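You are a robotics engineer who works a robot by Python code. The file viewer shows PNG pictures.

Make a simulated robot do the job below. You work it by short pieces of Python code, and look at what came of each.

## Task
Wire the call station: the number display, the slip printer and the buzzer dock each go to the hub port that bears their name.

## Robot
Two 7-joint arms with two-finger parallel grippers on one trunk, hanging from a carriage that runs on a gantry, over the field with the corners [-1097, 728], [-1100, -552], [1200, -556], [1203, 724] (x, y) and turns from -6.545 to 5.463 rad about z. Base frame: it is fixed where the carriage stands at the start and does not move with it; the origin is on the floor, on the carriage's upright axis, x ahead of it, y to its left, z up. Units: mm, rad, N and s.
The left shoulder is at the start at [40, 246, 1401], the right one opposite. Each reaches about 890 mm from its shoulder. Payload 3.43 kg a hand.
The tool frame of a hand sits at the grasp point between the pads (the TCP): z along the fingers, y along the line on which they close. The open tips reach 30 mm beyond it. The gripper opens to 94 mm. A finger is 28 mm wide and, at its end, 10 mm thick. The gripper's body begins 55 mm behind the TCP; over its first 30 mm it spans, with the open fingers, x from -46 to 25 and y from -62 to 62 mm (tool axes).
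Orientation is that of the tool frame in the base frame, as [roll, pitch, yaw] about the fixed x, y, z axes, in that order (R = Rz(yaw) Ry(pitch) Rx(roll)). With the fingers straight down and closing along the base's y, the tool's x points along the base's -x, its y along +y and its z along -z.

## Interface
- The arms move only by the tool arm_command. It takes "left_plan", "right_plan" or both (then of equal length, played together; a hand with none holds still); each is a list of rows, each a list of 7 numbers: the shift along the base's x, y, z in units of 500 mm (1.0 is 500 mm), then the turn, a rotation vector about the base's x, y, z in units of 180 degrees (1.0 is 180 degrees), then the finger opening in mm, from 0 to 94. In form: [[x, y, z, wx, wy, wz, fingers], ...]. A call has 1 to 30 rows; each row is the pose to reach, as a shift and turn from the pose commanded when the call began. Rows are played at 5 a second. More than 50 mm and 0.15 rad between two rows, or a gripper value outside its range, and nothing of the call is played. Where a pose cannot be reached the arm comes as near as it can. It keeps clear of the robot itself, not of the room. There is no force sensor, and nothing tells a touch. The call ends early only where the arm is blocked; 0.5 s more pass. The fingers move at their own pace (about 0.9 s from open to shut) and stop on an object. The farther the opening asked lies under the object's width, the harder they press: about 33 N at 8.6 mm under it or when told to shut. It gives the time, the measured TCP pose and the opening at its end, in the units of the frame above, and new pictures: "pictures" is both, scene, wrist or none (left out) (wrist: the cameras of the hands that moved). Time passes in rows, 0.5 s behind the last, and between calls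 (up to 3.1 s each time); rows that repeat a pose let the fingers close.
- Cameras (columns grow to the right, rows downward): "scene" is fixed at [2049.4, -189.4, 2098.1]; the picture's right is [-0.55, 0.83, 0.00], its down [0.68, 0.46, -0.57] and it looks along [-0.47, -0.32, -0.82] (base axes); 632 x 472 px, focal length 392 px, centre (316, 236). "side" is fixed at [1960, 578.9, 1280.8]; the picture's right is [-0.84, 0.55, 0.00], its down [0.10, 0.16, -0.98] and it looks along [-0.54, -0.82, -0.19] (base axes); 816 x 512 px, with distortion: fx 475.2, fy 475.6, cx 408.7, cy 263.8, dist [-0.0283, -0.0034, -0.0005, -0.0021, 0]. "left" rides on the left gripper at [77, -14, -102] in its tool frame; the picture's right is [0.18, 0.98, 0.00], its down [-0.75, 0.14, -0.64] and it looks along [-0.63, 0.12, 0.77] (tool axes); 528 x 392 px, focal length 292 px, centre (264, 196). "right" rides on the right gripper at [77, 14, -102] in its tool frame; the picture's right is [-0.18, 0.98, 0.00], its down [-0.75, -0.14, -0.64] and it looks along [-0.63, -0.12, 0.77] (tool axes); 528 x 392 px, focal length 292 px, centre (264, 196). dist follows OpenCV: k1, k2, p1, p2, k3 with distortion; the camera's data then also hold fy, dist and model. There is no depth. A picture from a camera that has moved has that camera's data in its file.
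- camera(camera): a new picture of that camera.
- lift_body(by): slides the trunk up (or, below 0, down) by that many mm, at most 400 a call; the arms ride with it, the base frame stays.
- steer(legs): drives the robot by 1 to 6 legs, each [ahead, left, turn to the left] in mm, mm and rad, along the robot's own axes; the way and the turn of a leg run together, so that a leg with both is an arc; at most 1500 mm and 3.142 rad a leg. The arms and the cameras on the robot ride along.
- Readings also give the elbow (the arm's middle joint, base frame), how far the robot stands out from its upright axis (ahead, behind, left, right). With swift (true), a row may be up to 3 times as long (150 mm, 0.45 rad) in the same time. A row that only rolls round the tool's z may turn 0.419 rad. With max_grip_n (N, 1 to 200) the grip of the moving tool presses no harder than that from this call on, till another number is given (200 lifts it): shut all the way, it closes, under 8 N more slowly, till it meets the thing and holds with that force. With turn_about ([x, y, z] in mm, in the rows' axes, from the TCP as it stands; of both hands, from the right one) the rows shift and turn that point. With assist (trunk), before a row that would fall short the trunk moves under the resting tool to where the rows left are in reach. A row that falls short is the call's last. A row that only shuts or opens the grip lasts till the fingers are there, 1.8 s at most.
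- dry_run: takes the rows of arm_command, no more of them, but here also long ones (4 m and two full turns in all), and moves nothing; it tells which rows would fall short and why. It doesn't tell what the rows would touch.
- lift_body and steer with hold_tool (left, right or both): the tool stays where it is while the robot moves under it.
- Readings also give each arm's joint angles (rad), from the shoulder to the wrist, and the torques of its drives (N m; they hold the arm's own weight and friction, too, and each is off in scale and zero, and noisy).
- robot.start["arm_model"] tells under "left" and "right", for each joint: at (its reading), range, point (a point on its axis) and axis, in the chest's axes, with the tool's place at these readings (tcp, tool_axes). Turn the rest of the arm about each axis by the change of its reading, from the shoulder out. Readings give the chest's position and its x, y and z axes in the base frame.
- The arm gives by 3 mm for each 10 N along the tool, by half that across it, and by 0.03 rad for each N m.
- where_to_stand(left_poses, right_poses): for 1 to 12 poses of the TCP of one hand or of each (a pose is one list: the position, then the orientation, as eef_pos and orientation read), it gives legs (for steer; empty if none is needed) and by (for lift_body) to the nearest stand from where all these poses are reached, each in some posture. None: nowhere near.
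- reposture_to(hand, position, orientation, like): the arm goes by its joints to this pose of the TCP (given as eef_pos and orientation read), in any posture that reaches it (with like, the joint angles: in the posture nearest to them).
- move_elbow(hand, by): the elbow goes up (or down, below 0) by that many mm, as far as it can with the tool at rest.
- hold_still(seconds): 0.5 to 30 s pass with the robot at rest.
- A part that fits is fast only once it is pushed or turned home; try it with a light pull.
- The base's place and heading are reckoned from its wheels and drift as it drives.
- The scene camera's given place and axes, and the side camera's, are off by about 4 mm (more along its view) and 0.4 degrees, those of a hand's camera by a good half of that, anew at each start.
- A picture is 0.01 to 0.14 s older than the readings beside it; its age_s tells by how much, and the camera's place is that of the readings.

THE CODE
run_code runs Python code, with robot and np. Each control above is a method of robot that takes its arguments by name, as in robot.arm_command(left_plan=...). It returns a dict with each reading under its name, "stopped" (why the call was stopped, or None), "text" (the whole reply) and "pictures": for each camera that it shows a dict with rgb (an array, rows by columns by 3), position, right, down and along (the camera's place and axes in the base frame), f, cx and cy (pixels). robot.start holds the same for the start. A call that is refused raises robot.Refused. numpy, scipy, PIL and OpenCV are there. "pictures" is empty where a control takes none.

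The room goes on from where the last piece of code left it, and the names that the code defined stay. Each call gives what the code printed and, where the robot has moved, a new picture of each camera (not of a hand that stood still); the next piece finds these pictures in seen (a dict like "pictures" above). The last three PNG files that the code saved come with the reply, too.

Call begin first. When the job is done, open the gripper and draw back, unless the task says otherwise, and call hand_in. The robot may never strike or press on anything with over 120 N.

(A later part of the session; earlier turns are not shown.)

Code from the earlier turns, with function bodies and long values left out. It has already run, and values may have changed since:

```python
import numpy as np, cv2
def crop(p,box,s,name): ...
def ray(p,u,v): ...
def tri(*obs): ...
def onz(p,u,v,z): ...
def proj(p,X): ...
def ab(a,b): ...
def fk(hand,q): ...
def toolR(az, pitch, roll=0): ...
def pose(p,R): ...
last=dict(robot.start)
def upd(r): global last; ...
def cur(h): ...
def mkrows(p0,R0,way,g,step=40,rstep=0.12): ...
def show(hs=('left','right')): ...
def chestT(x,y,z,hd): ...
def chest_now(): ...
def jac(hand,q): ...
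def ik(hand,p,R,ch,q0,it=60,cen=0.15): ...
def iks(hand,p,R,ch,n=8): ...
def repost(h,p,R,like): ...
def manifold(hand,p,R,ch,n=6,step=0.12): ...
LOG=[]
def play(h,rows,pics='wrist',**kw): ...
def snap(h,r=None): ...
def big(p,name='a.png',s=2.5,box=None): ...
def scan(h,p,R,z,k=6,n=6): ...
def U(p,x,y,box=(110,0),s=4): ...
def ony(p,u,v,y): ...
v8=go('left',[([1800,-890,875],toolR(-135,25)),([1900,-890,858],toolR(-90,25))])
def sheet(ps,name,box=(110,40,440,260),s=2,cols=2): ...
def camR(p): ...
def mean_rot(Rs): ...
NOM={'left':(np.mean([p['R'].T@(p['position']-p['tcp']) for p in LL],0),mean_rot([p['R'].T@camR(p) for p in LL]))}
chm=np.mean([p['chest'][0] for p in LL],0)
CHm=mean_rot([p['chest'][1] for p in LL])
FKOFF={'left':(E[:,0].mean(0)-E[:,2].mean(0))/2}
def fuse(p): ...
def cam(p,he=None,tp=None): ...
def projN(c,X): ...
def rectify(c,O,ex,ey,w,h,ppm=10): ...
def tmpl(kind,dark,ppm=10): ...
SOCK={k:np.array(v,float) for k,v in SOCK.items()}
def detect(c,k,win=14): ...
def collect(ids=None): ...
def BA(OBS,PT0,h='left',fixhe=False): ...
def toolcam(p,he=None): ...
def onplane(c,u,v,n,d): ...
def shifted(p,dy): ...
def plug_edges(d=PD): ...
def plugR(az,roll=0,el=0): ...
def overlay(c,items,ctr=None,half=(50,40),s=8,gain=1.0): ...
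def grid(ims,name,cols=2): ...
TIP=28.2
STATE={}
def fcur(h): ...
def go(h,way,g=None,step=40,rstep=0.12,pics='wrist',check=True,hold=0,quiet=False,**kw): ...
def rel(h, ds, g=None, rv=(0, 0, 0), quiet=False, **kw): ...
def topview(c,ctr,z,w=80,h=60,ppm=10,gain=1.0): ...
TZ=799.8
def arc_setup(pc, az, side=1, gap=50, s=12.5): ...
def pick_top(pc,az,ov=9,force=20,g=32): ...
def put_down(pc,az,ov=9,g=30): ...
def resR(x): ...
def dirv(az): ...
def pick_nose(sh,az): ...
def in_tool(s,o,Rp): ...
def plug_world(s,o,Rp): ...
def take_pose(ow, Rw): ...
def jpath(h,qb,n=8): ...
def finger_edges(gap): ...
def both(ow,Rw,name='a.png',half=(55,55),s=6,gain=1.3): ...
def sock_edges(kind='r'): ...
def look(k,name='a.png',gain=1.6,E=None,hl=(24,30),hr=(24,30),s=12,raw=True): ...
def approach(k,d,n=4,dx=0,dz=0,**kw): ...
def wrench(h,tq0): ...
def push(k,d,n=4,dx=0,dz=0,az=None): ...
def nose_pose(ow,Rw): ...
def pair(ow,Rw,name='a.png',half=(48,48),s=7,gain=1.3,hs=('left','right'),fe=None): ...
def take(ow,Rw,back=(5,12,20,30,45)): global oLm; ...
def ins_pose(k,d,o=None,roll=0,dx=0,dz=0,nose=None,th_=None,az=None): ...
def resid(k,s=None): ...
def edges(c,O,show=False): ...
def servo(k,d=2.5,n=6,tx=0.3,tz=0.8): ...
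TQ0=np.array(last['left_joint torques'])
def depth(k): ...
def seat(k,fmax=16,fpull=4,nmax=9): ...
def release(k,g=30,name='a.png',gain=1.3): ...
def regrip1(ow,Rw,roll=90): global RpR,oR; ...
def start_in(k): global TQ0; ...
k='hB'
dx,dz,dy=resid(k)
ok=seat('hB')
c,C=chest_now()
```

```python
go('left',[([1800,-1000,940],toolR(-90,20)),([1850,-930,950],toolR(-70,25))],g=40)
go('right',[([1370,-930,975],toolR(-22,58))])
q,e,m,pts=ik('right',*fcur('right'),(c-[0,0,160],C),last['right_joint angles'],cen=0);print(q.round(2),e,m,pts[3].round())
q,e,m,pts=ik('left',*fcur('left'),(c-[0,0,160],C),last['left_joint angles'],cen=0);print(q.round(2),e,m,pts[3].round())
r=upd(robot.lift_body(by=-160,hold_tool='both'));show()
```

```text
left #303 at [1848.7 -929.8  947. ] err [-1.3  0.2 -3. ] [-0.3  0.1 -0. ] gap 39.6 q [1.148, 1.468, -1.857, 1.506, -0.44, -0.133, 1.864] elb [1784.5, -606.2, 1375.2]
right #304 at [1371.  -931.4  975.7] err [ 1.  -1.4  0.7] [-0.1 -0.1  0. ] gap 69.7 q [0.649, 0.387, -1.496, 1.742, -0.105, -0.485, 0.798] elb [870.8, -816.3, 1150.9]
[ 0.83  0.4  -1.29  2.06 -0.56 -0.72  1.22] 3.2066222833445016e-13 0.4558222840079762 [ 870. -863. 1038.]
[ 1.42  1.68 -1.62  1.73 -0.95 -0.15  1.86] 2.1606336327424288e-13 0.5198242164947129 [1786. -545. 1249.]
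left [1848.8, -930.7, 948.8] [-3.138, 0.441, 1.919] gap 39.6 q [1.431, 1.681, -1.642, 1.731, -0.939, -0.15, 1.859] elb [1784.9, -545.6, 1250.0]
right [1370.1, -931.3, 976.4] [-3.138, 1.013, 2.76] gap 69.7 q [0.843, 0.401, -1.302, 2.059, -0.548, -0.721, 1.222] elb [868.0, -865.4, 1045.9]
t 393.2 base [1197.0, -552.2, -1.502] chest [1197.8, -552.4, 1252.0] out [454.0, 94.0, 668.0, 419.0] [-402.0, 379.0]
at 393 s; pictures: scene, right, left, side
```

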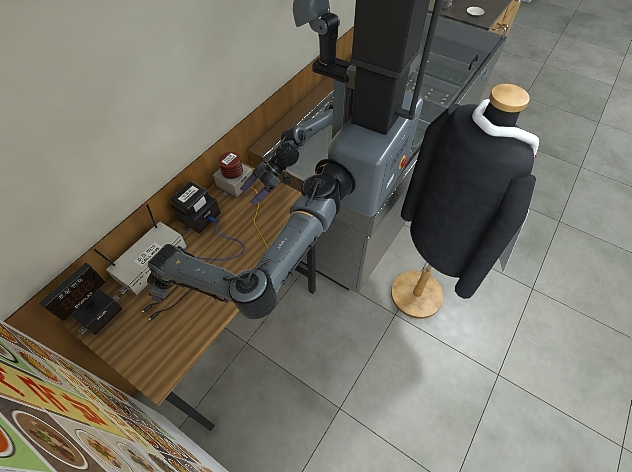

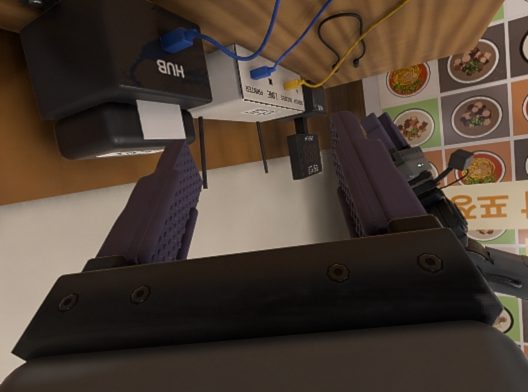

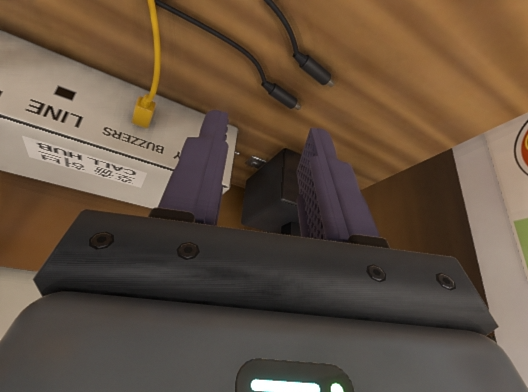

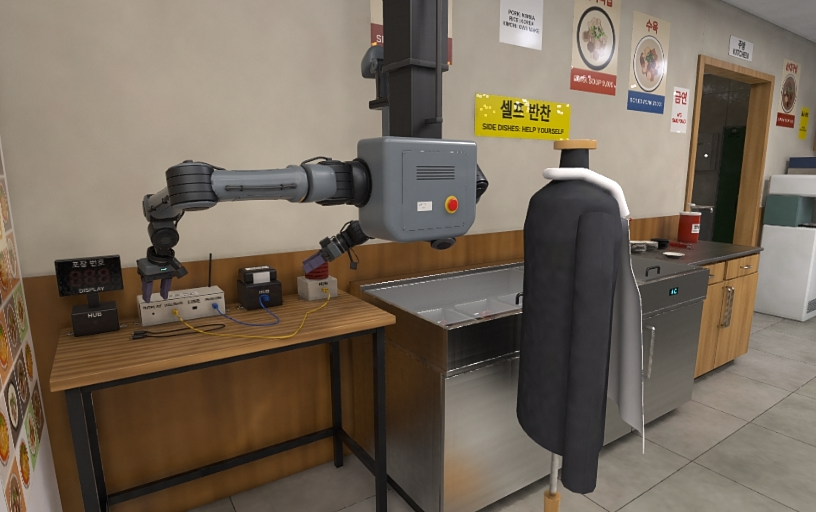

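```python
CHS=[chm.copy(),np.array([chm[0],chm[1],1251.2])]
def fuse(p):
    h=p['hand'];cc,CC=p['chest']
    Rc=camR(p)@NOM[h][1].T;pc=p['position']-p['R']@NOM[h][0]
    ps=[p['tcp'],pc];Rs=[p['R'],Rc]
    for m_ in CHS:
        if np.linalg.norm(cc-m_)<3.5:
            pf,Rf,_,_=fk(h,p['q']);ps.append(CHm@pf+m_-FKOFF[h]);Rs.append(CHm@Rf)
    return np.mean(ps,0),mean_rot(Rs)
pp=np.array([1930,-940,940.]);Rp=toolR(-45,25)
qb,e,m,pts=ik('left',pp,Rp,chest_now(),[0.4,0.45,0.5,1.3,0.0,-1.6,0.1],cen=0);print(qb.round(2),e,m)
jpath('left',qb)
```

```text
[ 0.4   0.34  0.87  1.54 -0.1  -1.63 -0.12] 1.8167437313708715e-13 0.38099039925515
0.0 [1849. -928.  948.] wrist [1821. -852. 1120.] elb [1785. -544. 1251.]
0.12 [ 1820. -1059.  1043.] wrist [1775. -936. 1180.] elb [1785. -600. 1246.]
0.25 [ 1774. -1151.  1142.] wrist [1723. -993. 1234.] elb [1777. -651. 1228.]
0.38 [ 1745. -1197.  1230.] wrist [ 1685. -1025.  1282.] elb [1761. -693. 1198.]
0.5 [ 1756. -1204.  1286.] wrist [ 1677. -1034.  1316.] elb [1738. -722. 1159.]
0.62 [ 1809. -1181.  1287.] wrist [ 1705. -1027.  1325.] elb [1710. -739. 1113.]
0.75 [ 1879. -1131.  1222.] wrist [ 1759. -1003.  1296.] elb [1676. -741. 1065.]
0.88 [ 1929. -1051.  1096.] wrist [1824. -958. 1224.] elb [1637. -729. 1016.]
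1.0 [1930. -940.  940.] wrist [1873. -883. 1112.] elb [1591. -704.  973.]
at 393 s; pictures: none, as the robot has not moved
```

```python
SOCK['disp']=np.array([2013,-1082,841.])
DV=[]
STATE['left']=snap('left')
DV.append(go('left',[([1940,-985,905],toolR(-65,25,10)),([1975,-1018,874],toolR(-58,25,15))],g=64))
DV.append(go('left',[([1997,-1020,872],toolR(-90,22,32))]))
r=upd(robot.move_elbow(hand='left',by=-140));show(('left',));STATE['left']=snap('left');DV.append(STATE['left'])
sheet(DV,'a.png',box=(110,40,440,260),s=2)
```

```text
left #306 at [ 1975.4 -1016.1   874.4] err [0.4 1.9 0.4] [0.1 0.  0.1] gap 63.8 q [1.3, 1.171, -1.679, 0.911, -0.859, -0.218, 1.754] elb [1756.6, -709.5, 1205.8]
left #307 at [ 1997.1 -1020.9   871.3] err [ 0.1 -0.9 -0.7] [-0.1  0.   0.1] gap 63.8 q [1.365, 1.239, -1.901, 1.012, -0.569, -0.22, 1.225] elb [1764.7, -686.2, 1210.7]
left [1997.3, -1020.7, 871.1] [2.548, 0.324, 1.36] gap 63.8 q [0.347, 0.93, 0.07, 0.988, -0.654, -0.775, 0.234] elb [1725.3, -651.9, 1073.3]
t 399.3 base [1197.0, -552.2, -1.502] chest [1197.8, -553.3, 1249.0] out [551.0, 94.0, 816.0, 418.0] [-402.0, 379.0]
at 399 s; pictures: scene, left, side, a.png
```

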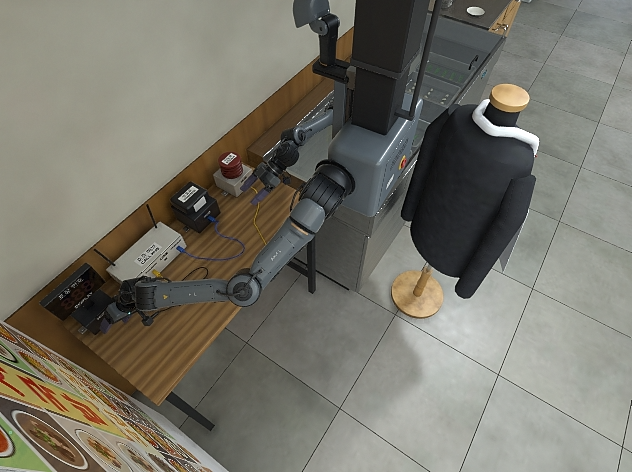

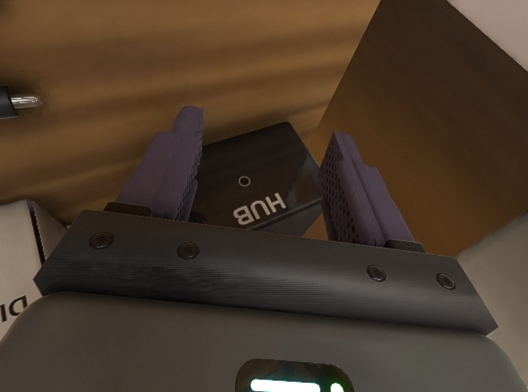

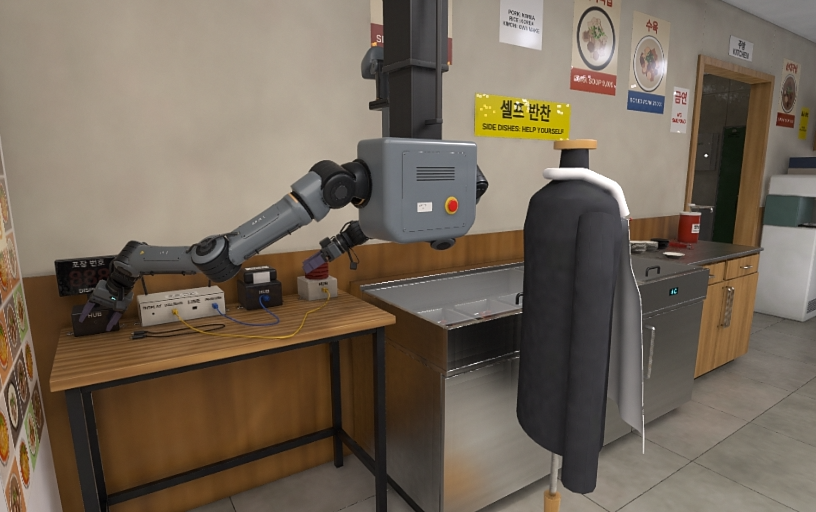

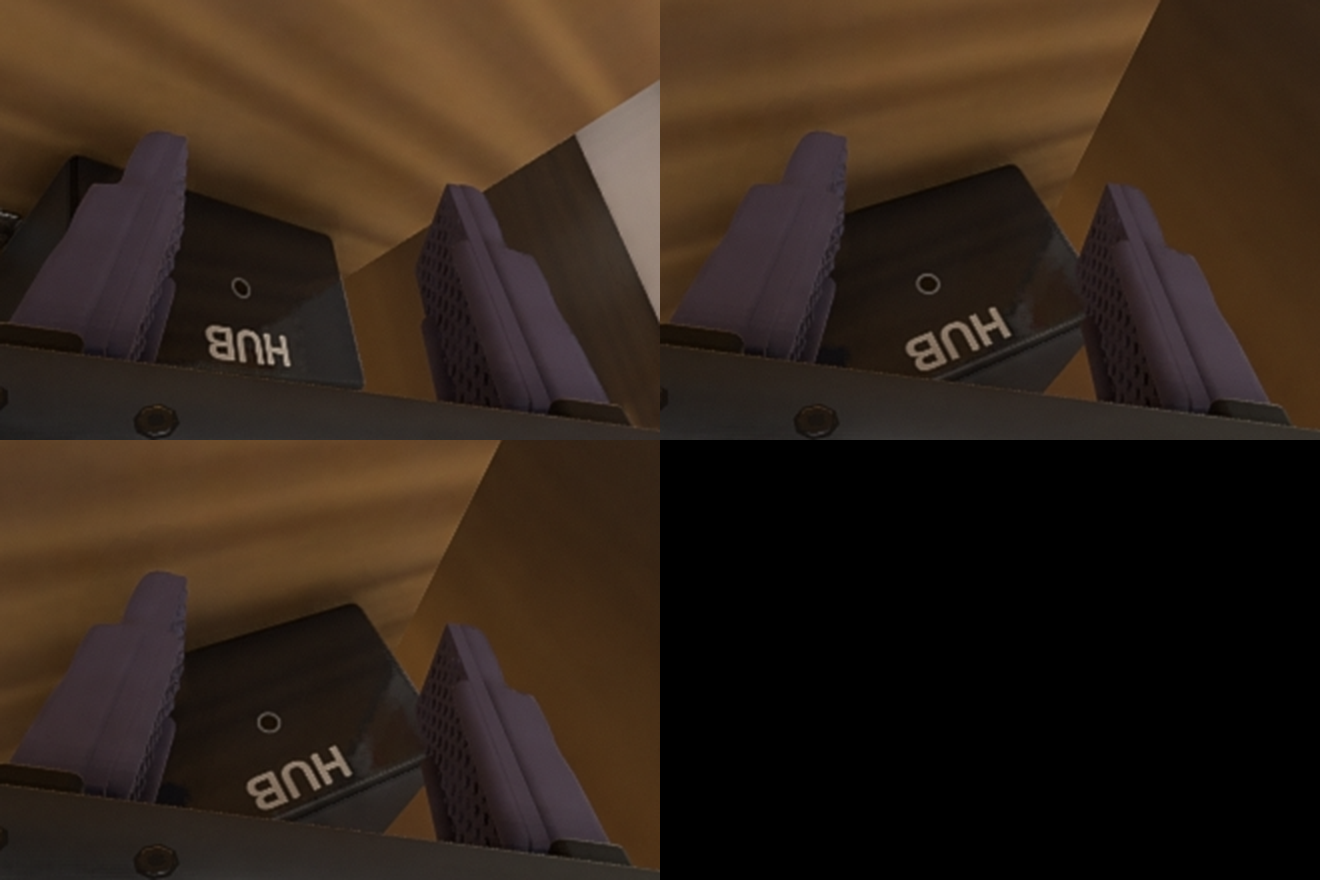

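```python
DV.append(go('left',[([2002,-1040,866],toolR(-90,15,38))]))
DV.append(go('left',[([2012,-1012,868],toolR(-112,35,28))]))
DV.append(go('left',[([1990,-1015,880],toolR(-80,12,25))]))
HV=[go('left',[([1900,-990,910],toolR(-90,20,10)),([1858,-1030,882],toolR(-95,18))],g=44)]
BV=[go('left',[([1900,-965,875],toolR(-90,20))],g=80)]
BV.append(go('left',[([1900,-975,890],toolR(-50,15)),([1890,-992,872],toolR(-8,12))],g=80))
print([round(p['chest'][0][2],1) for p in LOG[-12:]])
print(np.round([p['chest'][0][2] for p in LOG[:300:10]],1))
sheet(DV[3:]+HV+BV,'a.png',box=(110,40,440,260),s=2)
```

```text
left #309 at [ 2002.1 -1040.3   864.9] err [ 0.1 -0.3 -1.1] [-0.1 -0.2  0. ] gap 63.8 q [0.496, 0.897, -0.138, 0.89, -0.471, -0.894, 0.141] elb [1715.0, -686.7, 1075.9]
left #310 at [ 2010.8 -1011.8   869.2] err [-1.2  0.2  1.2] [ 0.3 -0.1 -0.3] gap 63.8 q [0.545, 1.021, 0.003, 0.527, -0.909, -0.119, -0.22] elb [1742.2, -674.7, 1115.7]
left #311 at [ 1990.7 -1015.7   879.4] err [ 0.7 -0.7 -0.6] [-0.3 -0.3 -0.1] gap 63.8 q [0.623, 0.894, -0.021, 0.78, -0.822, -1.04, 0.422] elb [1719.2, -706.2, 1095.5]
left #312 at [ 1857.6 -1027.5   882.6] err [-0.4  2.5  0.6] [0.3 0.1 0.4] gap 43.6 q [0.607, 0.901, 0.035, 0.888, -1.442, -0.688, 0.798] elb [1720.6, -700.0, 1092.3]
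left #313 at [1900.6 -964.9  875.7] err [0.6 0.1 0.7] [-0.   0.1 -0.3] gap 79.7 q [0.319, 1.133, -0.042, 1.054, -1.299, -0.318, 0.941] elb [1757.9, -626.4, 1121.3]
left #314 at [1889.6 -994.1  870.5] err [-0.4 -2.1 -1.5] [ 0.  -0.1  0.2] gap 79.7 q [0.754, 0.942, -0.293, 0.813, -1.461, -0.866, 2.403] elb [1724.5, -719.2, 1118.9]
[np.float64(1409.6), np.float64(1409.6), np.float64(1252.0), np.float64(1252.0), np.float64(1248.1), np.float64(1249.0), np.float64(1249.0), np.float64(1248.9), np.float64(1249.0), np.float64(1249.0), np.float64(1249.4), np.float64(1249.4)]
[1410.7 1409.5 1409.8 1409.8 1409.8 1409.8 1409.4 1408.3 1408.2 1408.3 1409.  1408.6 1409.  1409.1 1408.3 1408.3 1409.2 1408.7 1408.9 1409.1 1407.1 1409.5
 1408.7 1407.8 1408.1 1408.8 1409.9 1409.5 1409.5 1409.3]
at 410 s; pictures: scene, left, side, a.png
```

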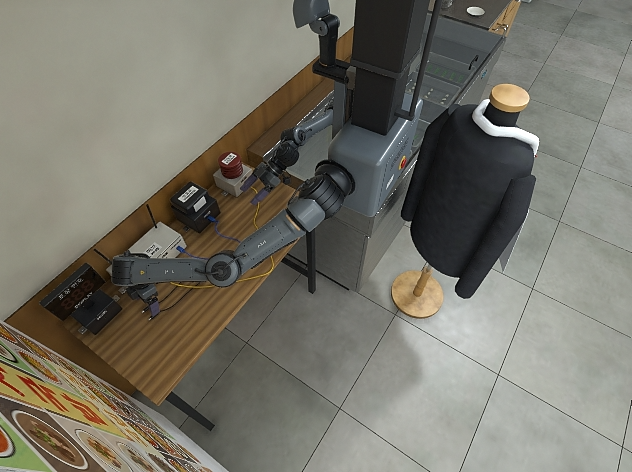

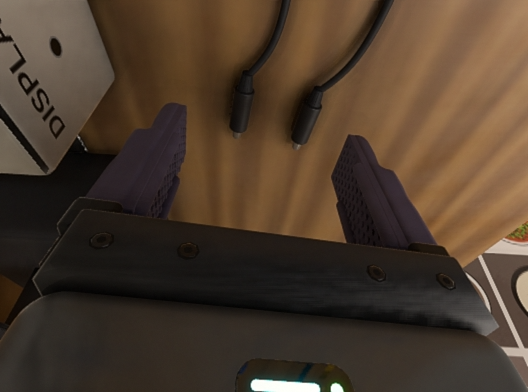

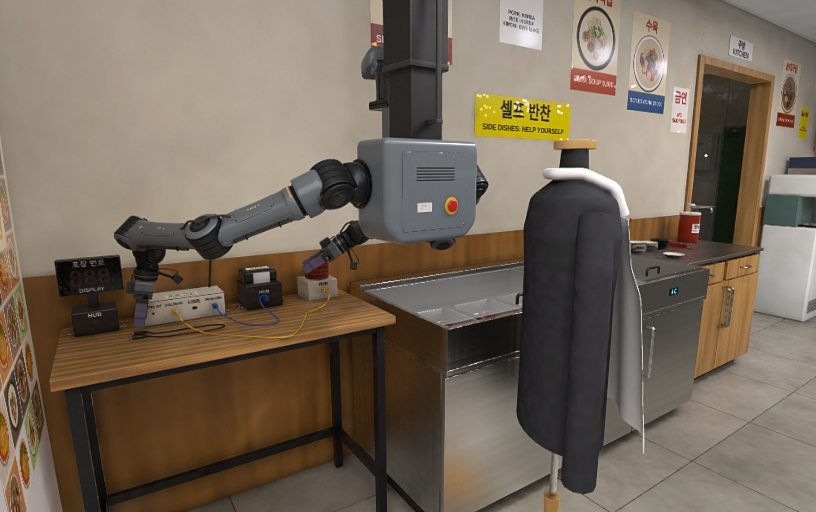

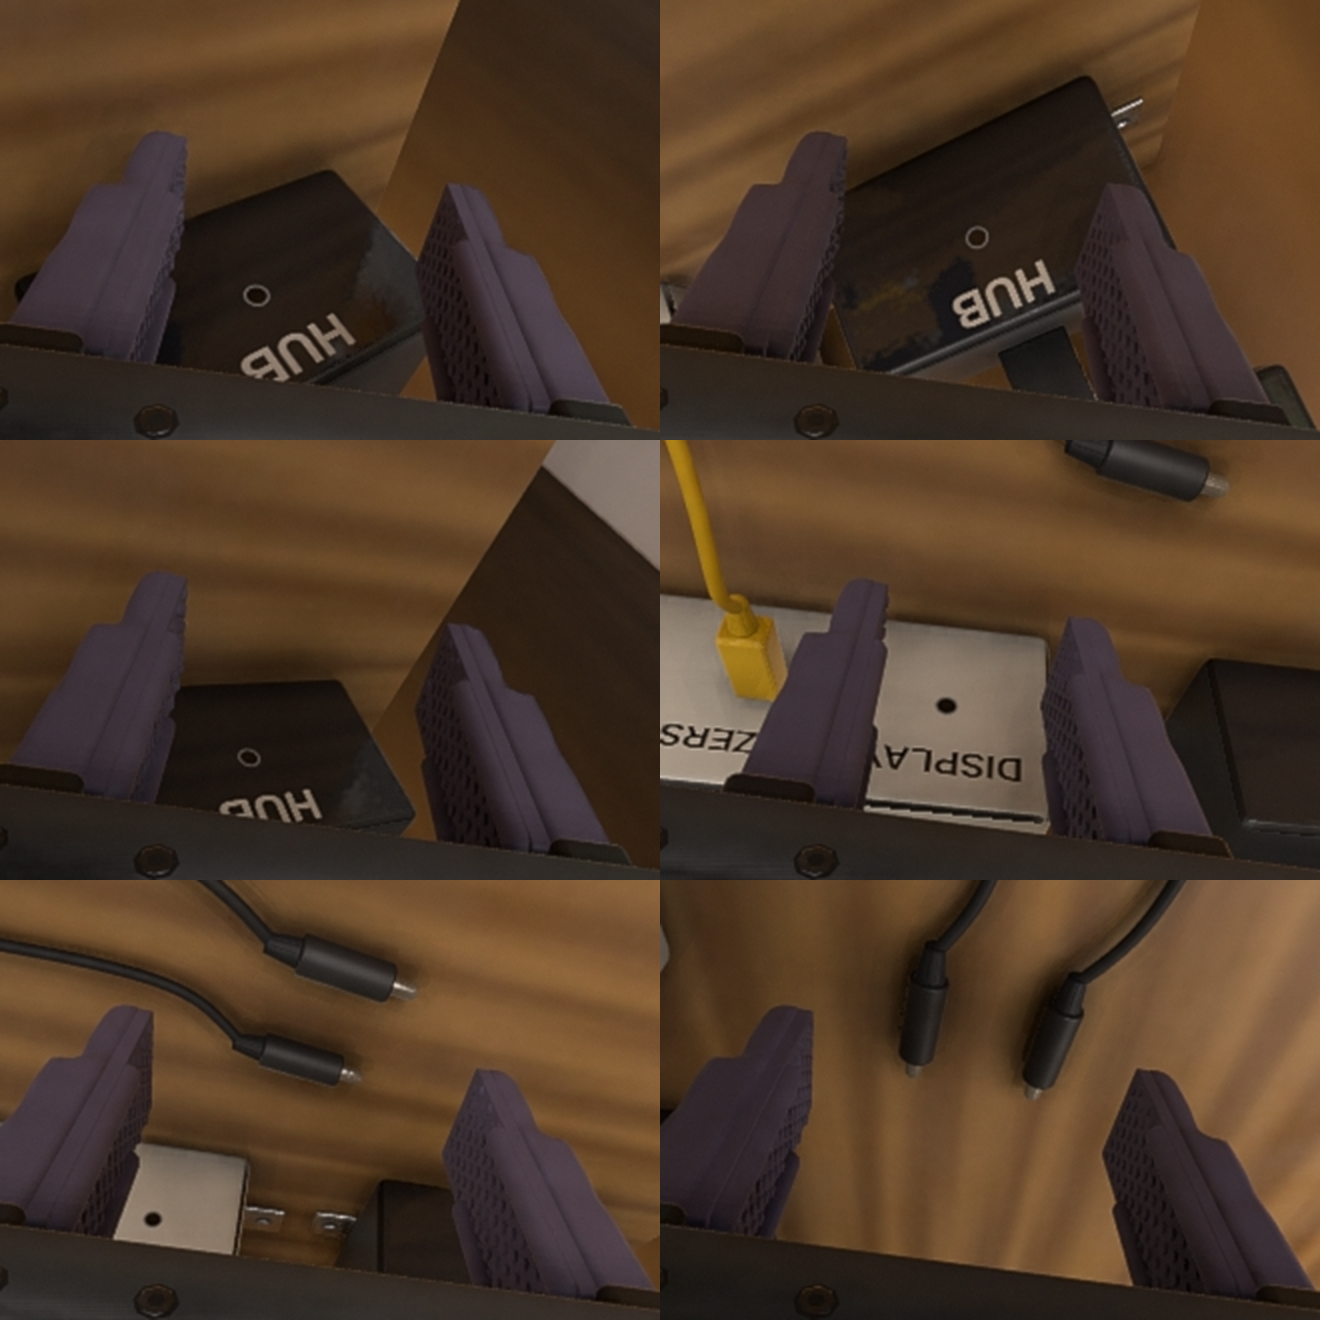

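```python
r=upd(robot.move_elbow(hand='left',by=-120));show(('left',));STATE['left']=snap('left');BV.append(STATE['left'])
A_=[];B_=[]
for p in LOG:
    if p['hand']!='left':continue
    ref=(p['tcp']+p['position']-p['R']@NOM['left'][0])/2;cc=p['chest'][0];m_=CHS[0] if cc[2]>1300 else np.array([chm[0],chm[1],1249.2])
    pf=CHm@fk('left',p['q'])[0];A_.append(pf+m_-ref);B_.append(pf+cc-ref)
A_=np.array(A_);B_=np.array(B_);print(A_.mean(0).round(2),A_.std(0).round(2),B_.mean(0).round(2),B_.std(0).round(2));print(A_[-10:].round(1),B_[-10:].round(1))
grid([topview(cam(p),(1908,-990),TZ+5.7,70,70,gain=1.4) for p in(BV[0],BV[1],BV[2],v8)],'a.png')
big(DV[2],'b.png',14,(0,75,60,125))
```

```text
left [1889.4, -994.6, 869.0] [3.14, 0.213, 3.005] gap 79.7 q [0.754, 0.942, -0.293, 0.813, -1.461, -0.866, 2.402] elb [1724.5, -719.2, 1118.9]
t 410.2 base [1197.0, -552.2, -1.502] chest [1197.8, -553.9, 1249.4] out [546.0, 94.0, 727.0, 418.0] [-402.0, 379.0]
[ 0.15 -0.48  0.99] [0.65 1.01 1.02] [ 0.01 -0.16  0.35] [0.81 0.99 0.83]
[[ 0.4  0.6 -2.9]
 [ 0.1 -0.3  1. ]
 [-0.4 -0.7  0.4]
 [-0.4 -0.2  0.8]
 [ 0.5 -1.1  0.2]
 [ 0.5 -0.2  0.2]
 [ 0.4 -0.2 -0.4]
 [ 0.5  0.1 -0.8]
 [ 0.2 -0.3  0.8]
 [ 0.2 -0.4  0.7]] [[-0.3  1.8 -0.1]
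 [-0.7  0.4 -0.1]
 [-0.9 -0.5  0.2]
 [-1.  -0.1  0.6]
 [-0.4 -0.8 -0.1]
 [-0.2  0.2  0. ]
 [-0.1  0.  -0.6]
 [-0.   0.4 -0.6]
 [-0.3 -0.6  1. ]
 [-0.4 -0.8  0.9]]
at 410 s; pictures: scene, side, a.png, b.png
```

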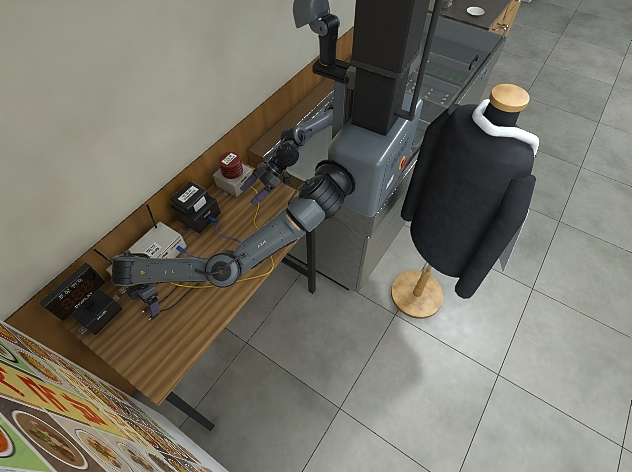

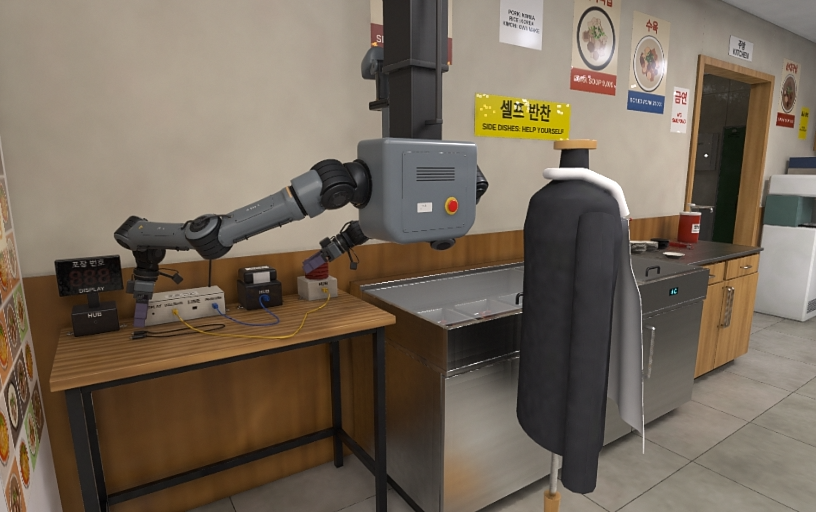

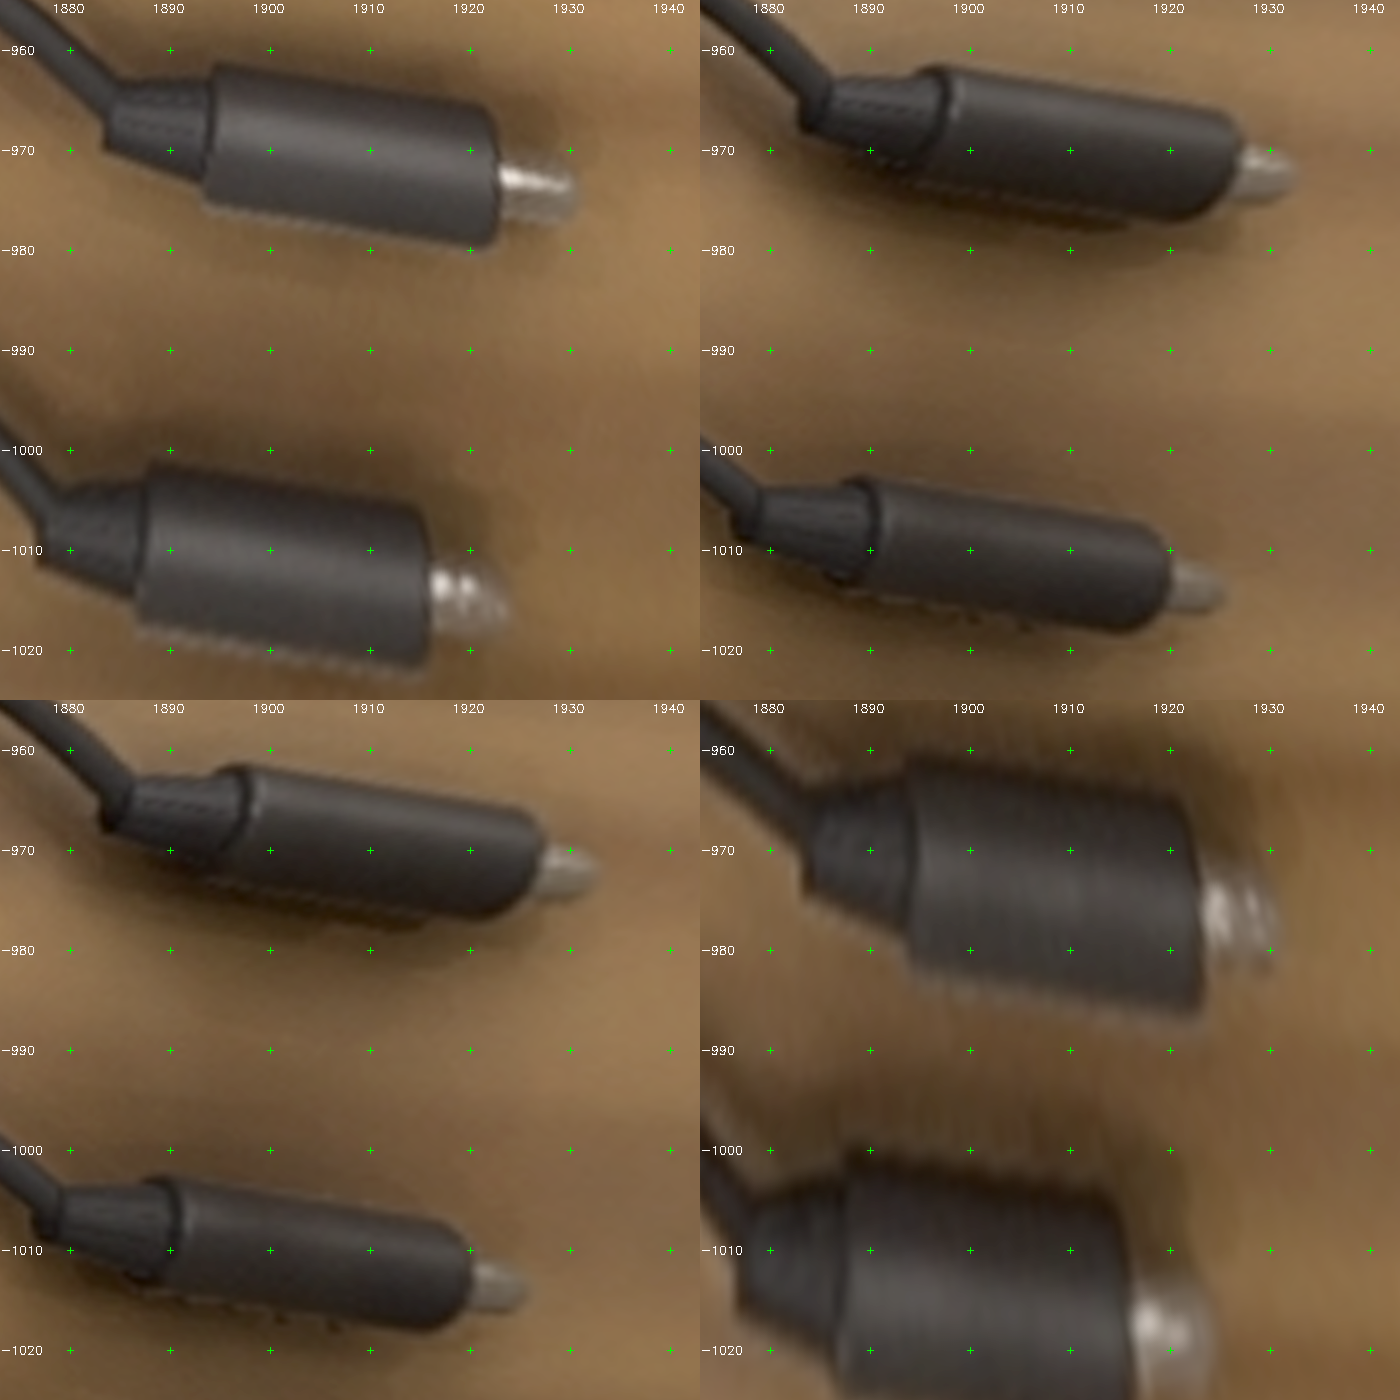

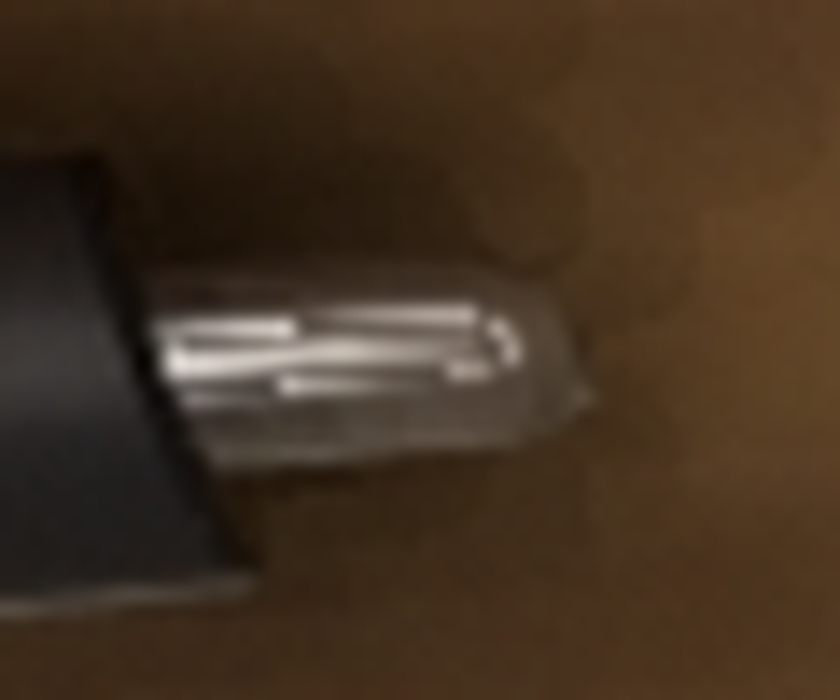

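```python
def fuse(p):
    h=p['hand'];cc,CC=p['chest']
    Rc=camR(p)@NOM[h][1].T;pc=p['position']-p['R']@NOM[h][0]
    pf,Rf,_,_=fk(h,p['q']);m_=np.array([chm[0],(chm[1]+cc[1])/2,cc[2]])
    off={'left':np.array([0.15,-0.3,0.5]),'right':FKOFF['right']}[h]
    return np.average([p['tcp'],pc,CHm@pf+m_-off],0,[1,1,0.8]),mean_rot([p['R'],Rc,CHm@Rf])
go('left',[([1920,-975,900],toolR(-40,20,15)),([1960,-975,900],toolR(-75,22,32))],g=40)
r=upd(robot.move_elbow(hand='left',by=-150));show(('left',));STATE['left']=snap('left');DV.append(STATE['left'])
ids=[p['id'] for p in DV+HV+BV]
for p in DV:
    uv,sc,X,im=detect(cam(p),'disp',12);print(p['id'],round(sc,2),X.round(1))
O2=[o for o in collect(ids) if o[1] in('disp','hD')];print([(o[0],o[1]) for o in O2])
_,PT2,_=BA(O2,{k:v.copy() for k,v in SOCK.items()},fixhe=True)
```

```text
left #316 at [1959.8 -974.4  900.9] err [-0.2  0.6  0.9] [0.2 0.  0. ] gap 40.0 q [0.504, 1.314, -0.621, 1.3, -0.934, -0.702, 1.285] elb [1774.8, -625.0, 1168.9]
left [1959.7, -974.1, 899.9] [2.552, 0.321, 1.625] gap 40.0 q [0.141, 0.792, 0.386, 1.349, -0.702, -1.189, 0.389] elb [1698.7, -616.6, 1026.9]
t 415.1 base [1197.0, -552.2, -1.502] chest [1198.0, -553.9, 1249.8] out [505.0, 94.0, 772.0, 418.0] [-402.0, 379.0]
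306 0.85 [ 2009.8 -1082.    840.6]
307 0.85 [ 2009.2 -1082.    840.5]
308 0.82 [ 2009.6 -1082.    841.2]
309 0.86 [ 2008.3 -1082.    840.9]
310 0.83 [ 2009.1 -1082.    840.4]
311 0.8 [ 2008.7 -1082.    841.4]
317 0.76 [ 2008.3 -1082.    840.6]
[(306, 'disp'), (307, 'disp'), (308, 'disp'), (310, 'disp'), (311, 'disp'), (312, 'hD'), (312, 'disp'), (313, 'hD'), (314, 'hD'), (315, 'hD')]
chi2 7.7 dof 20 he [-0. -0.  0.] [-0.  0.  0.] sd [0.01 0.01 0.01] [0. 0. 0.]
disp [ 2009.24 -1081.63   840.94] [0.28 0.49 0.31]
hD [ 1852.31 -1082.43   839.99] [0.22 0.49 0.45]
at 415 s; pictures: scene, left, side
```

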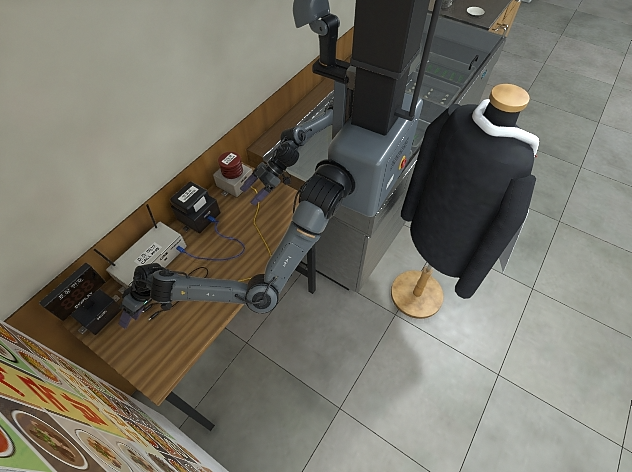

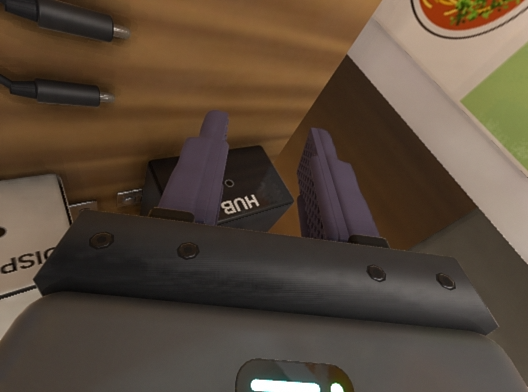

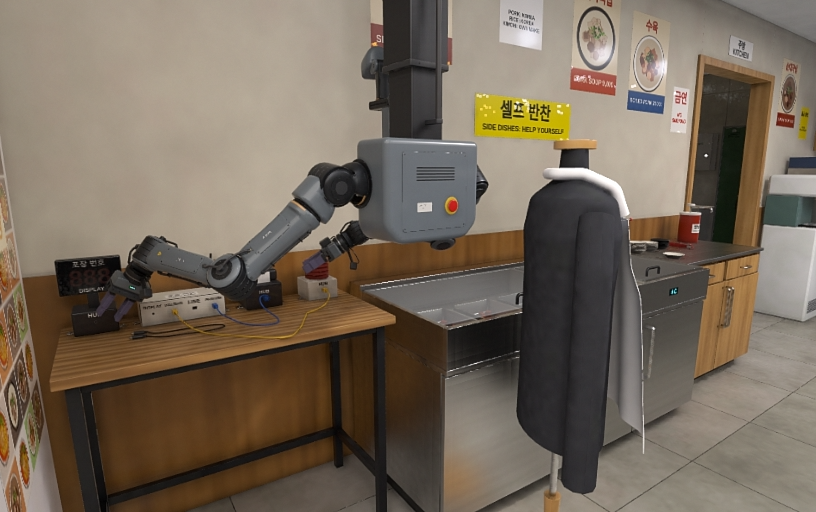

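```python
sL=snap('left');STATE['left']=sL
big(sL,'a.png',2)
sR=snap('right');STATE['right']=sR
big(sR,'b.png',2)
r=robot.camera(camera='side');crop(r['pictures']['side'],(100,100,700,450),2,'c.png')
```

```text
at 415 s; pictures: a.png, b.png, c.png
```

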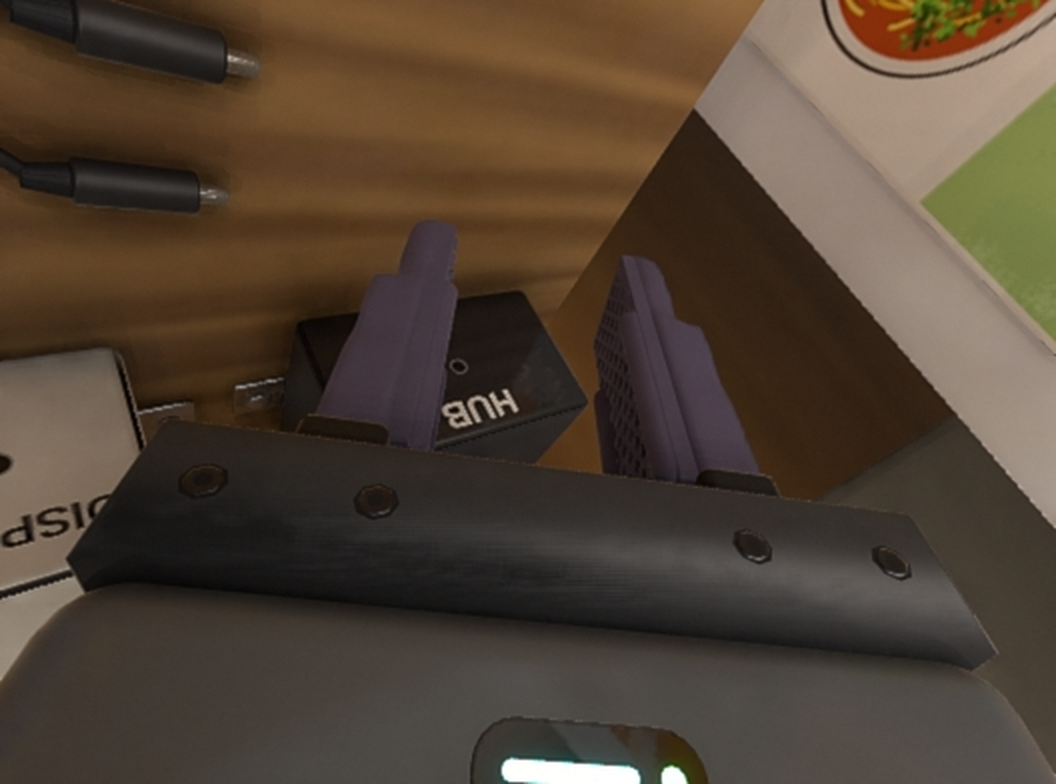

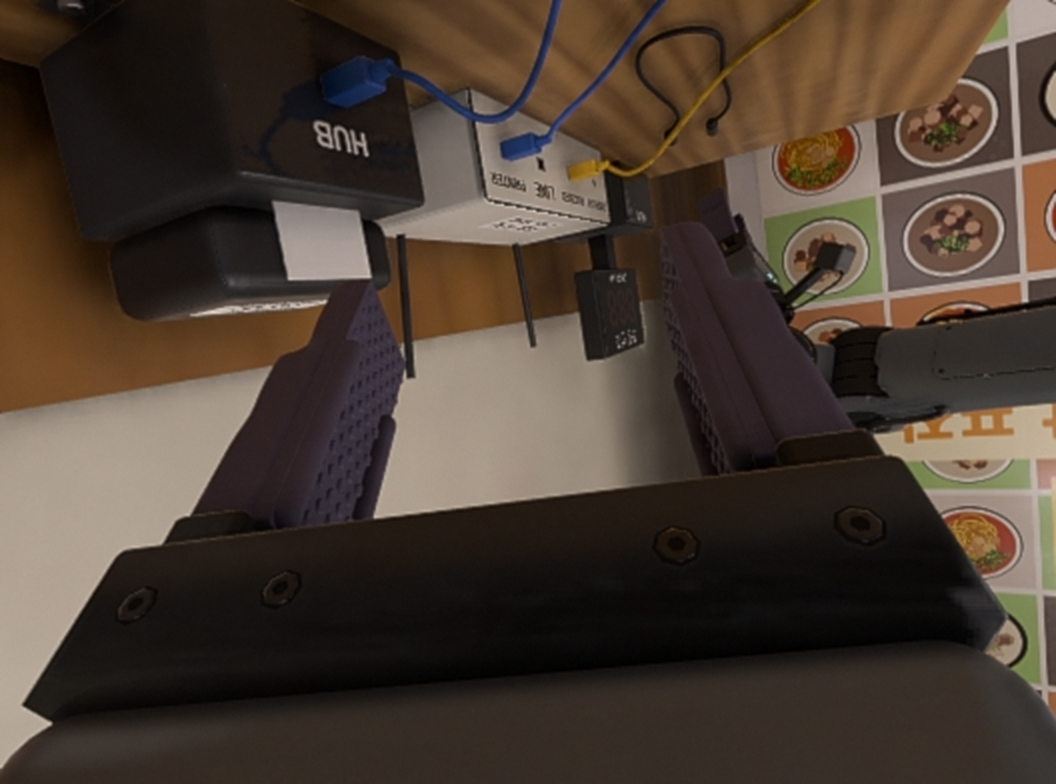

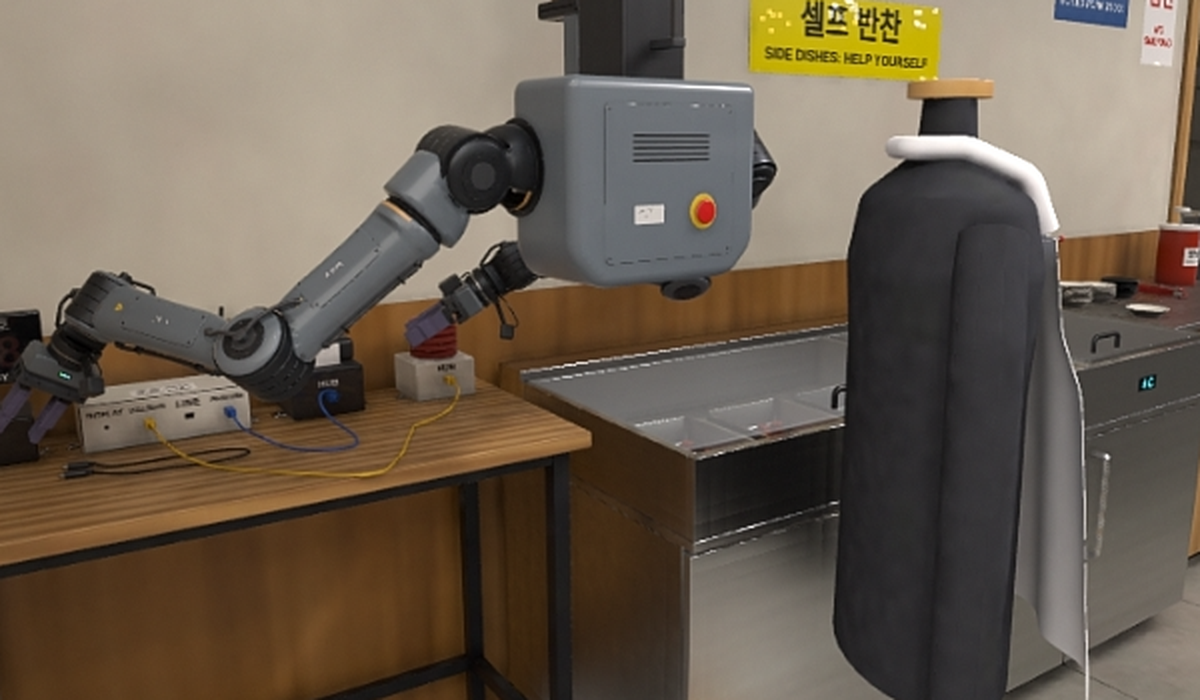

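```python
SOCK['disp']=np.array([2009.2,-1081.6,840.9]);SOCK['hD']=np.array([1852.5,-1082.4,840.5])
def barrel_edges(n=12):
    E=[]
    def ring(x,r):
        c=[np.array([x,r*np.cos(t),r*np.sin(t)]) for t in np.linspace(0,2*np.pi,n+1)[:-1]]
        E.extend([(c[i],c[(i+1)%n]) for i in range(n)])
    ring(0,5.5);ring(-28,5.5);ring(0,2.75);ring(8.5,2.75)
    E.append((np.array([-40.,0,0]),np.array([9.5,0,0])))
    return E
def bar_grasp(sh,az,th,back=3.0,low=0.8,tz=None):
    tz=TZ if tz is None else tz
    R=toolR(az,th);t=np.radians(th)
    fw=13.4*np.cos(t)+TIP*np.sin(t)
    p=np.array([sh[0],sh[1],0])-dirv(az)*(fw+back);p[2]=tz+low+TIP*np.cos(t)+13.4*np.sin(t)
    return p,R
cz=last['chest position'][2]
for th in (10,12,15):
    p,R=bar_grasp([1922.5,-971.8],-10,th);o=R.T@(np.array([1922.5,-971.8,806])-p)
    print('th',th,p.round(1),o.round(1));scan('left',p,R,cz,k=3)
    for roll in (20,30,40):
        pi,Ri=ins_pose('disp',-9.5-4,o=o,roll=roll,nose=9.5,th_=th);print(' disp roll',roll,pi.round());scan('left',pi,Ri,cz,k=3)
    pi,Ri=ins_pose('hD',-9.5-4,o=o,roll=0,nose=9.5,th_=th);print(' hD',pi.round());scan('left',pi,Ri,cz,k=3)
```

```text
th 10 [1901.7 -968.1  830.7] [-16.5   0.   28. ]
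   [ 0.41  0.43  0.58  1.17  0.06 -1.61  0.56] 0.4 [1615. -706.  985.]
   [ 1.02  0.3   1.15  0.79  1.35 -0.71 -1.07] 0.11 [1594. -840. 1095.]
   [ 1.74  0.5   2.54  1.14  0.43  0.42 -2.16] 0.03 [1646. -850. 1273.]
 disp roll 20 [ 2001. -1064.   864.]
   [ 0.99  0.66  0.3   0.28  0.07 -1.03 -0.88] 0.24 [1679. -793. 1131.]
   [ 1.04  0.72  0.11  0.18 -0.18 -0.97 -0.59] 0.15 [1689. -791. 1149.]
   [ 1.12  0.71  0.15  0.07 -0.03 -0.93 -0.76] 0.03 [1687. -801. 1167.]
 disp roll 30 [ 1997. -1064.   862.]
   [ 0.73  0.61  0.25  0.64  0.11 -1.06 -0.79] 0.61 [1661. -765. 1066.]
   [ 1.03  0.5   0.71  0.35  0.71 -0.68 -1.65] 0.32 [1645. -820. 1122.]
   [ 1.36  0.52  2.11  0.44  0.63  0.3  -2.93] 0.07 [1658. -831. 1175.]
 disp roll 40 [ 1993. -1064.   860.]
   [ 0.64  0.57  0.18  0.75  0.31 -0.98 -0.86] 0.71 [1647. -754. 1041.]
   [ 1.08  0.33  1.24  0.57  0.75 -0.22 -2.18] 0.54 [1604. -843. 1112.]
   [ 1.46  0.8  -2.46  0.62 -0.67 -0.03  1.62] 0.1 [1693. -804. 1198.]
 hD [ 1853. -1065.   865.]
   [ 0.66  0.37  0.62  1.01 -0.07 -1.62 -0.72] 0.39 [1601. -773. 1021.]
   [ 0.96  0.8  -0.26  0.48 -1.32 -0.78  0.71] 0.15 [1700. -772. 1136.]
   [ 1.71  0.9  -2.53  0.91 -0.67  0.53  1.78] 0.03 [1716. -783. 1255.]
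th 12 [1900.9 -968.   831. ] [-16.3   0.   29. ]
   [ 0.38  0.43  0.57  1.2   0.05 -1.59  0.6 ] 0.42 [1614. -700.  981.]
   [ 0.99  0.27  1.13  0.86  1.34 -0.72 -1.07] 0.13 [1582. -840. 1086.]
   [ 1.75  0.48  2.53  1.17  0.4   0.38 -2.16] 0.03 [1639. -854. 1275.]
 disp roll 20 [ 2001. -1064.   864.]
   [ 0.89  0.66  0.35  0.42 -0.01 -1.07 -0.82] 0.39 [1678. -780. 1107.]
   [ 0.92  0.73  0.18  0.35 -0.28 -1.02 -0.5 ] 0.32 [1691. -774. 1122.]
   [ 1.13  0.66  0.48  0.09  0.37 -0.87 -1.26] 0.06 [1682. -805. 1164.]
 disp roll 30 [ 1997. -1064.   863.]
   [ 0.7   0.59  0.32  0.69  0.12 -1.06 -0.83] 0.66 [1658. -760. 1058.]
   [ 0.98  0.88 -0.7   0.44 -0.73 -0.64  0.43] 0.4 [1709. -762. 1141.]
   [ 1.45  0.82 -2.46  0.53 -0.62  0.21  1.59] 0.1 [1697. -799. 1197.]
 disp roll 40 [ 1993. -1064.   860.]
   [ 0.61  0.54  0.25  0.79  0.32 -0.95 -0.92] 0.76 [1642. -750. 1034.]
   [ 1.08  0.29  1.32  0.66  0.71 -0.23 -2.27] 0.62 [1594. -848. 1109.]
   [ 1.49  0.83 -2.49  0.7  -0.63 -0.07  1.63] 0.08 [1702. -796. 1206.]
 hD [ 1853. -1064.   865.]
   [ 0.65  0.35  0.65  1.05 -0.02 -1.61 -0.78] 0.4 [1595. -773. 1016.]
   [ 0.9   0.83 -0.24  0.56 -1.33 -0.74  0.75] 0.14 [1705. -760. 1127.]
   [ 1.73  0.93 -2.54  0.96 -0.63  0.49  1.79] 0.02 [1723. -774. 1259.]
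th 15 [1899.6 -967.8  831.3] [-15.9   0.   30.5]
   [ 0.34  0.43  0.54  1.24  0.05 -1.56  0.63] 0.45 [1612. -690.  975.]
   [ 0.49  0.91 -0.03  0.93 -1.33 -0.97  2.24] 0.13 [1721. -682. 1080.]
   [ 1.76  0.45  2.54  1.23  0.34  0.32 -2.18] 0.03 [1631. -859. 1280.]
 disp roll 20 [ 2001. -1062.   865.]
   [ 0.81  0.63  0.46  0.54 -0.01 -1.09 -0.86] 0.5 [1672. -772. 1088.]
   [ 0.85  0.75  0.2   0.43 -0.41 -0.98 -0.38] 0.39 [1696. -760. 1111.]
   [ 1.17  0.66  0.73  0.06  0.54 -0.73 -1.56] 0.02 [1689. -802. 1172.]
 disp roll 30 [ 1997. -1062.   863.]
   [ 0.66  0.57  0.4   0.75  0.1  -1.04 -0.87] 0.72 [1653. -754. 1047.]
   [ 0.88  0.92 -0.61  0.56 -0.72 -0.64  0.43] 0.52 [1719. -741. 1131.]
   [ 1.52  0.87 -2.52  0.66 -0.54  0.16  1.63] 0.05 [1711. -786. 1212.]
 disp roll 40 [ 1993. -1062.   860.]
   [ 0.57  0.52  0.33  0.85  0.28 -0.93 -0.95] 0.82 [1638. -743. 1024.]
   [ 0.69  0.95 -0.54  0.79 -0.53 -0.79  0.4 ] 0.76 [1723. -710. 1105.]
   [ 1.54  0.88 -2.54  0.79 -0.55 -0.1   1.65] 0.02 [1712. -786. 1217.]
 hD [ 1853. -1063.   866.]
   [ 0.63  0.32  0.71  1.09 -0.07 -1.59 -0.77] 0.42 [1587. -770. 1009.]
   [ 1.07  0.3   0.98  0.69  1.3  -1.05 -2.24] 0.16 [1591. -851. 1113.]
   [ 1.75  0.98 -2.54  1.03 -0.59  0.44  1.8 ] 0.03 [1732. -760. 1261.]
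at 415 s; pictures: none, as the robot has not moved
```

```python
TH=10
pg,Rg=bar_grasp([1922.5,-971.8],-10,TH)
s=go('left',[(pg+[0,0,45],Rg)],g=28,step=20,rstep=0.1)
BE=barrel_edges()
its=[(np.array([1922.5,-971.8,806]),plugR(-10),BE,(0,255,0)),(np.array([1915.7,-1012.6,806]),plugR(-10.5),BE,(0,255,255))]
big(s,'a.png',2)
grid([overlay(cam(s),i_,ctr=its[0][0]+[-14,0,0],half=(45,55),s=7,gain=1.5)[0] for i_ in([],its)],'b.png')
```

```text
left #320 at [1901.6 -969.8  876.1] err [-0.2 -1.7  0.4] [-0.1  0.   0. ] gap 27.8 q [0.445, 0.45, 0.672, 1.241, -0.332, -1.719, 0.864] elb [1621.3, -713.1, 991.9]
at 418 s; pictures: scene, left, side, a.png, b.png
```

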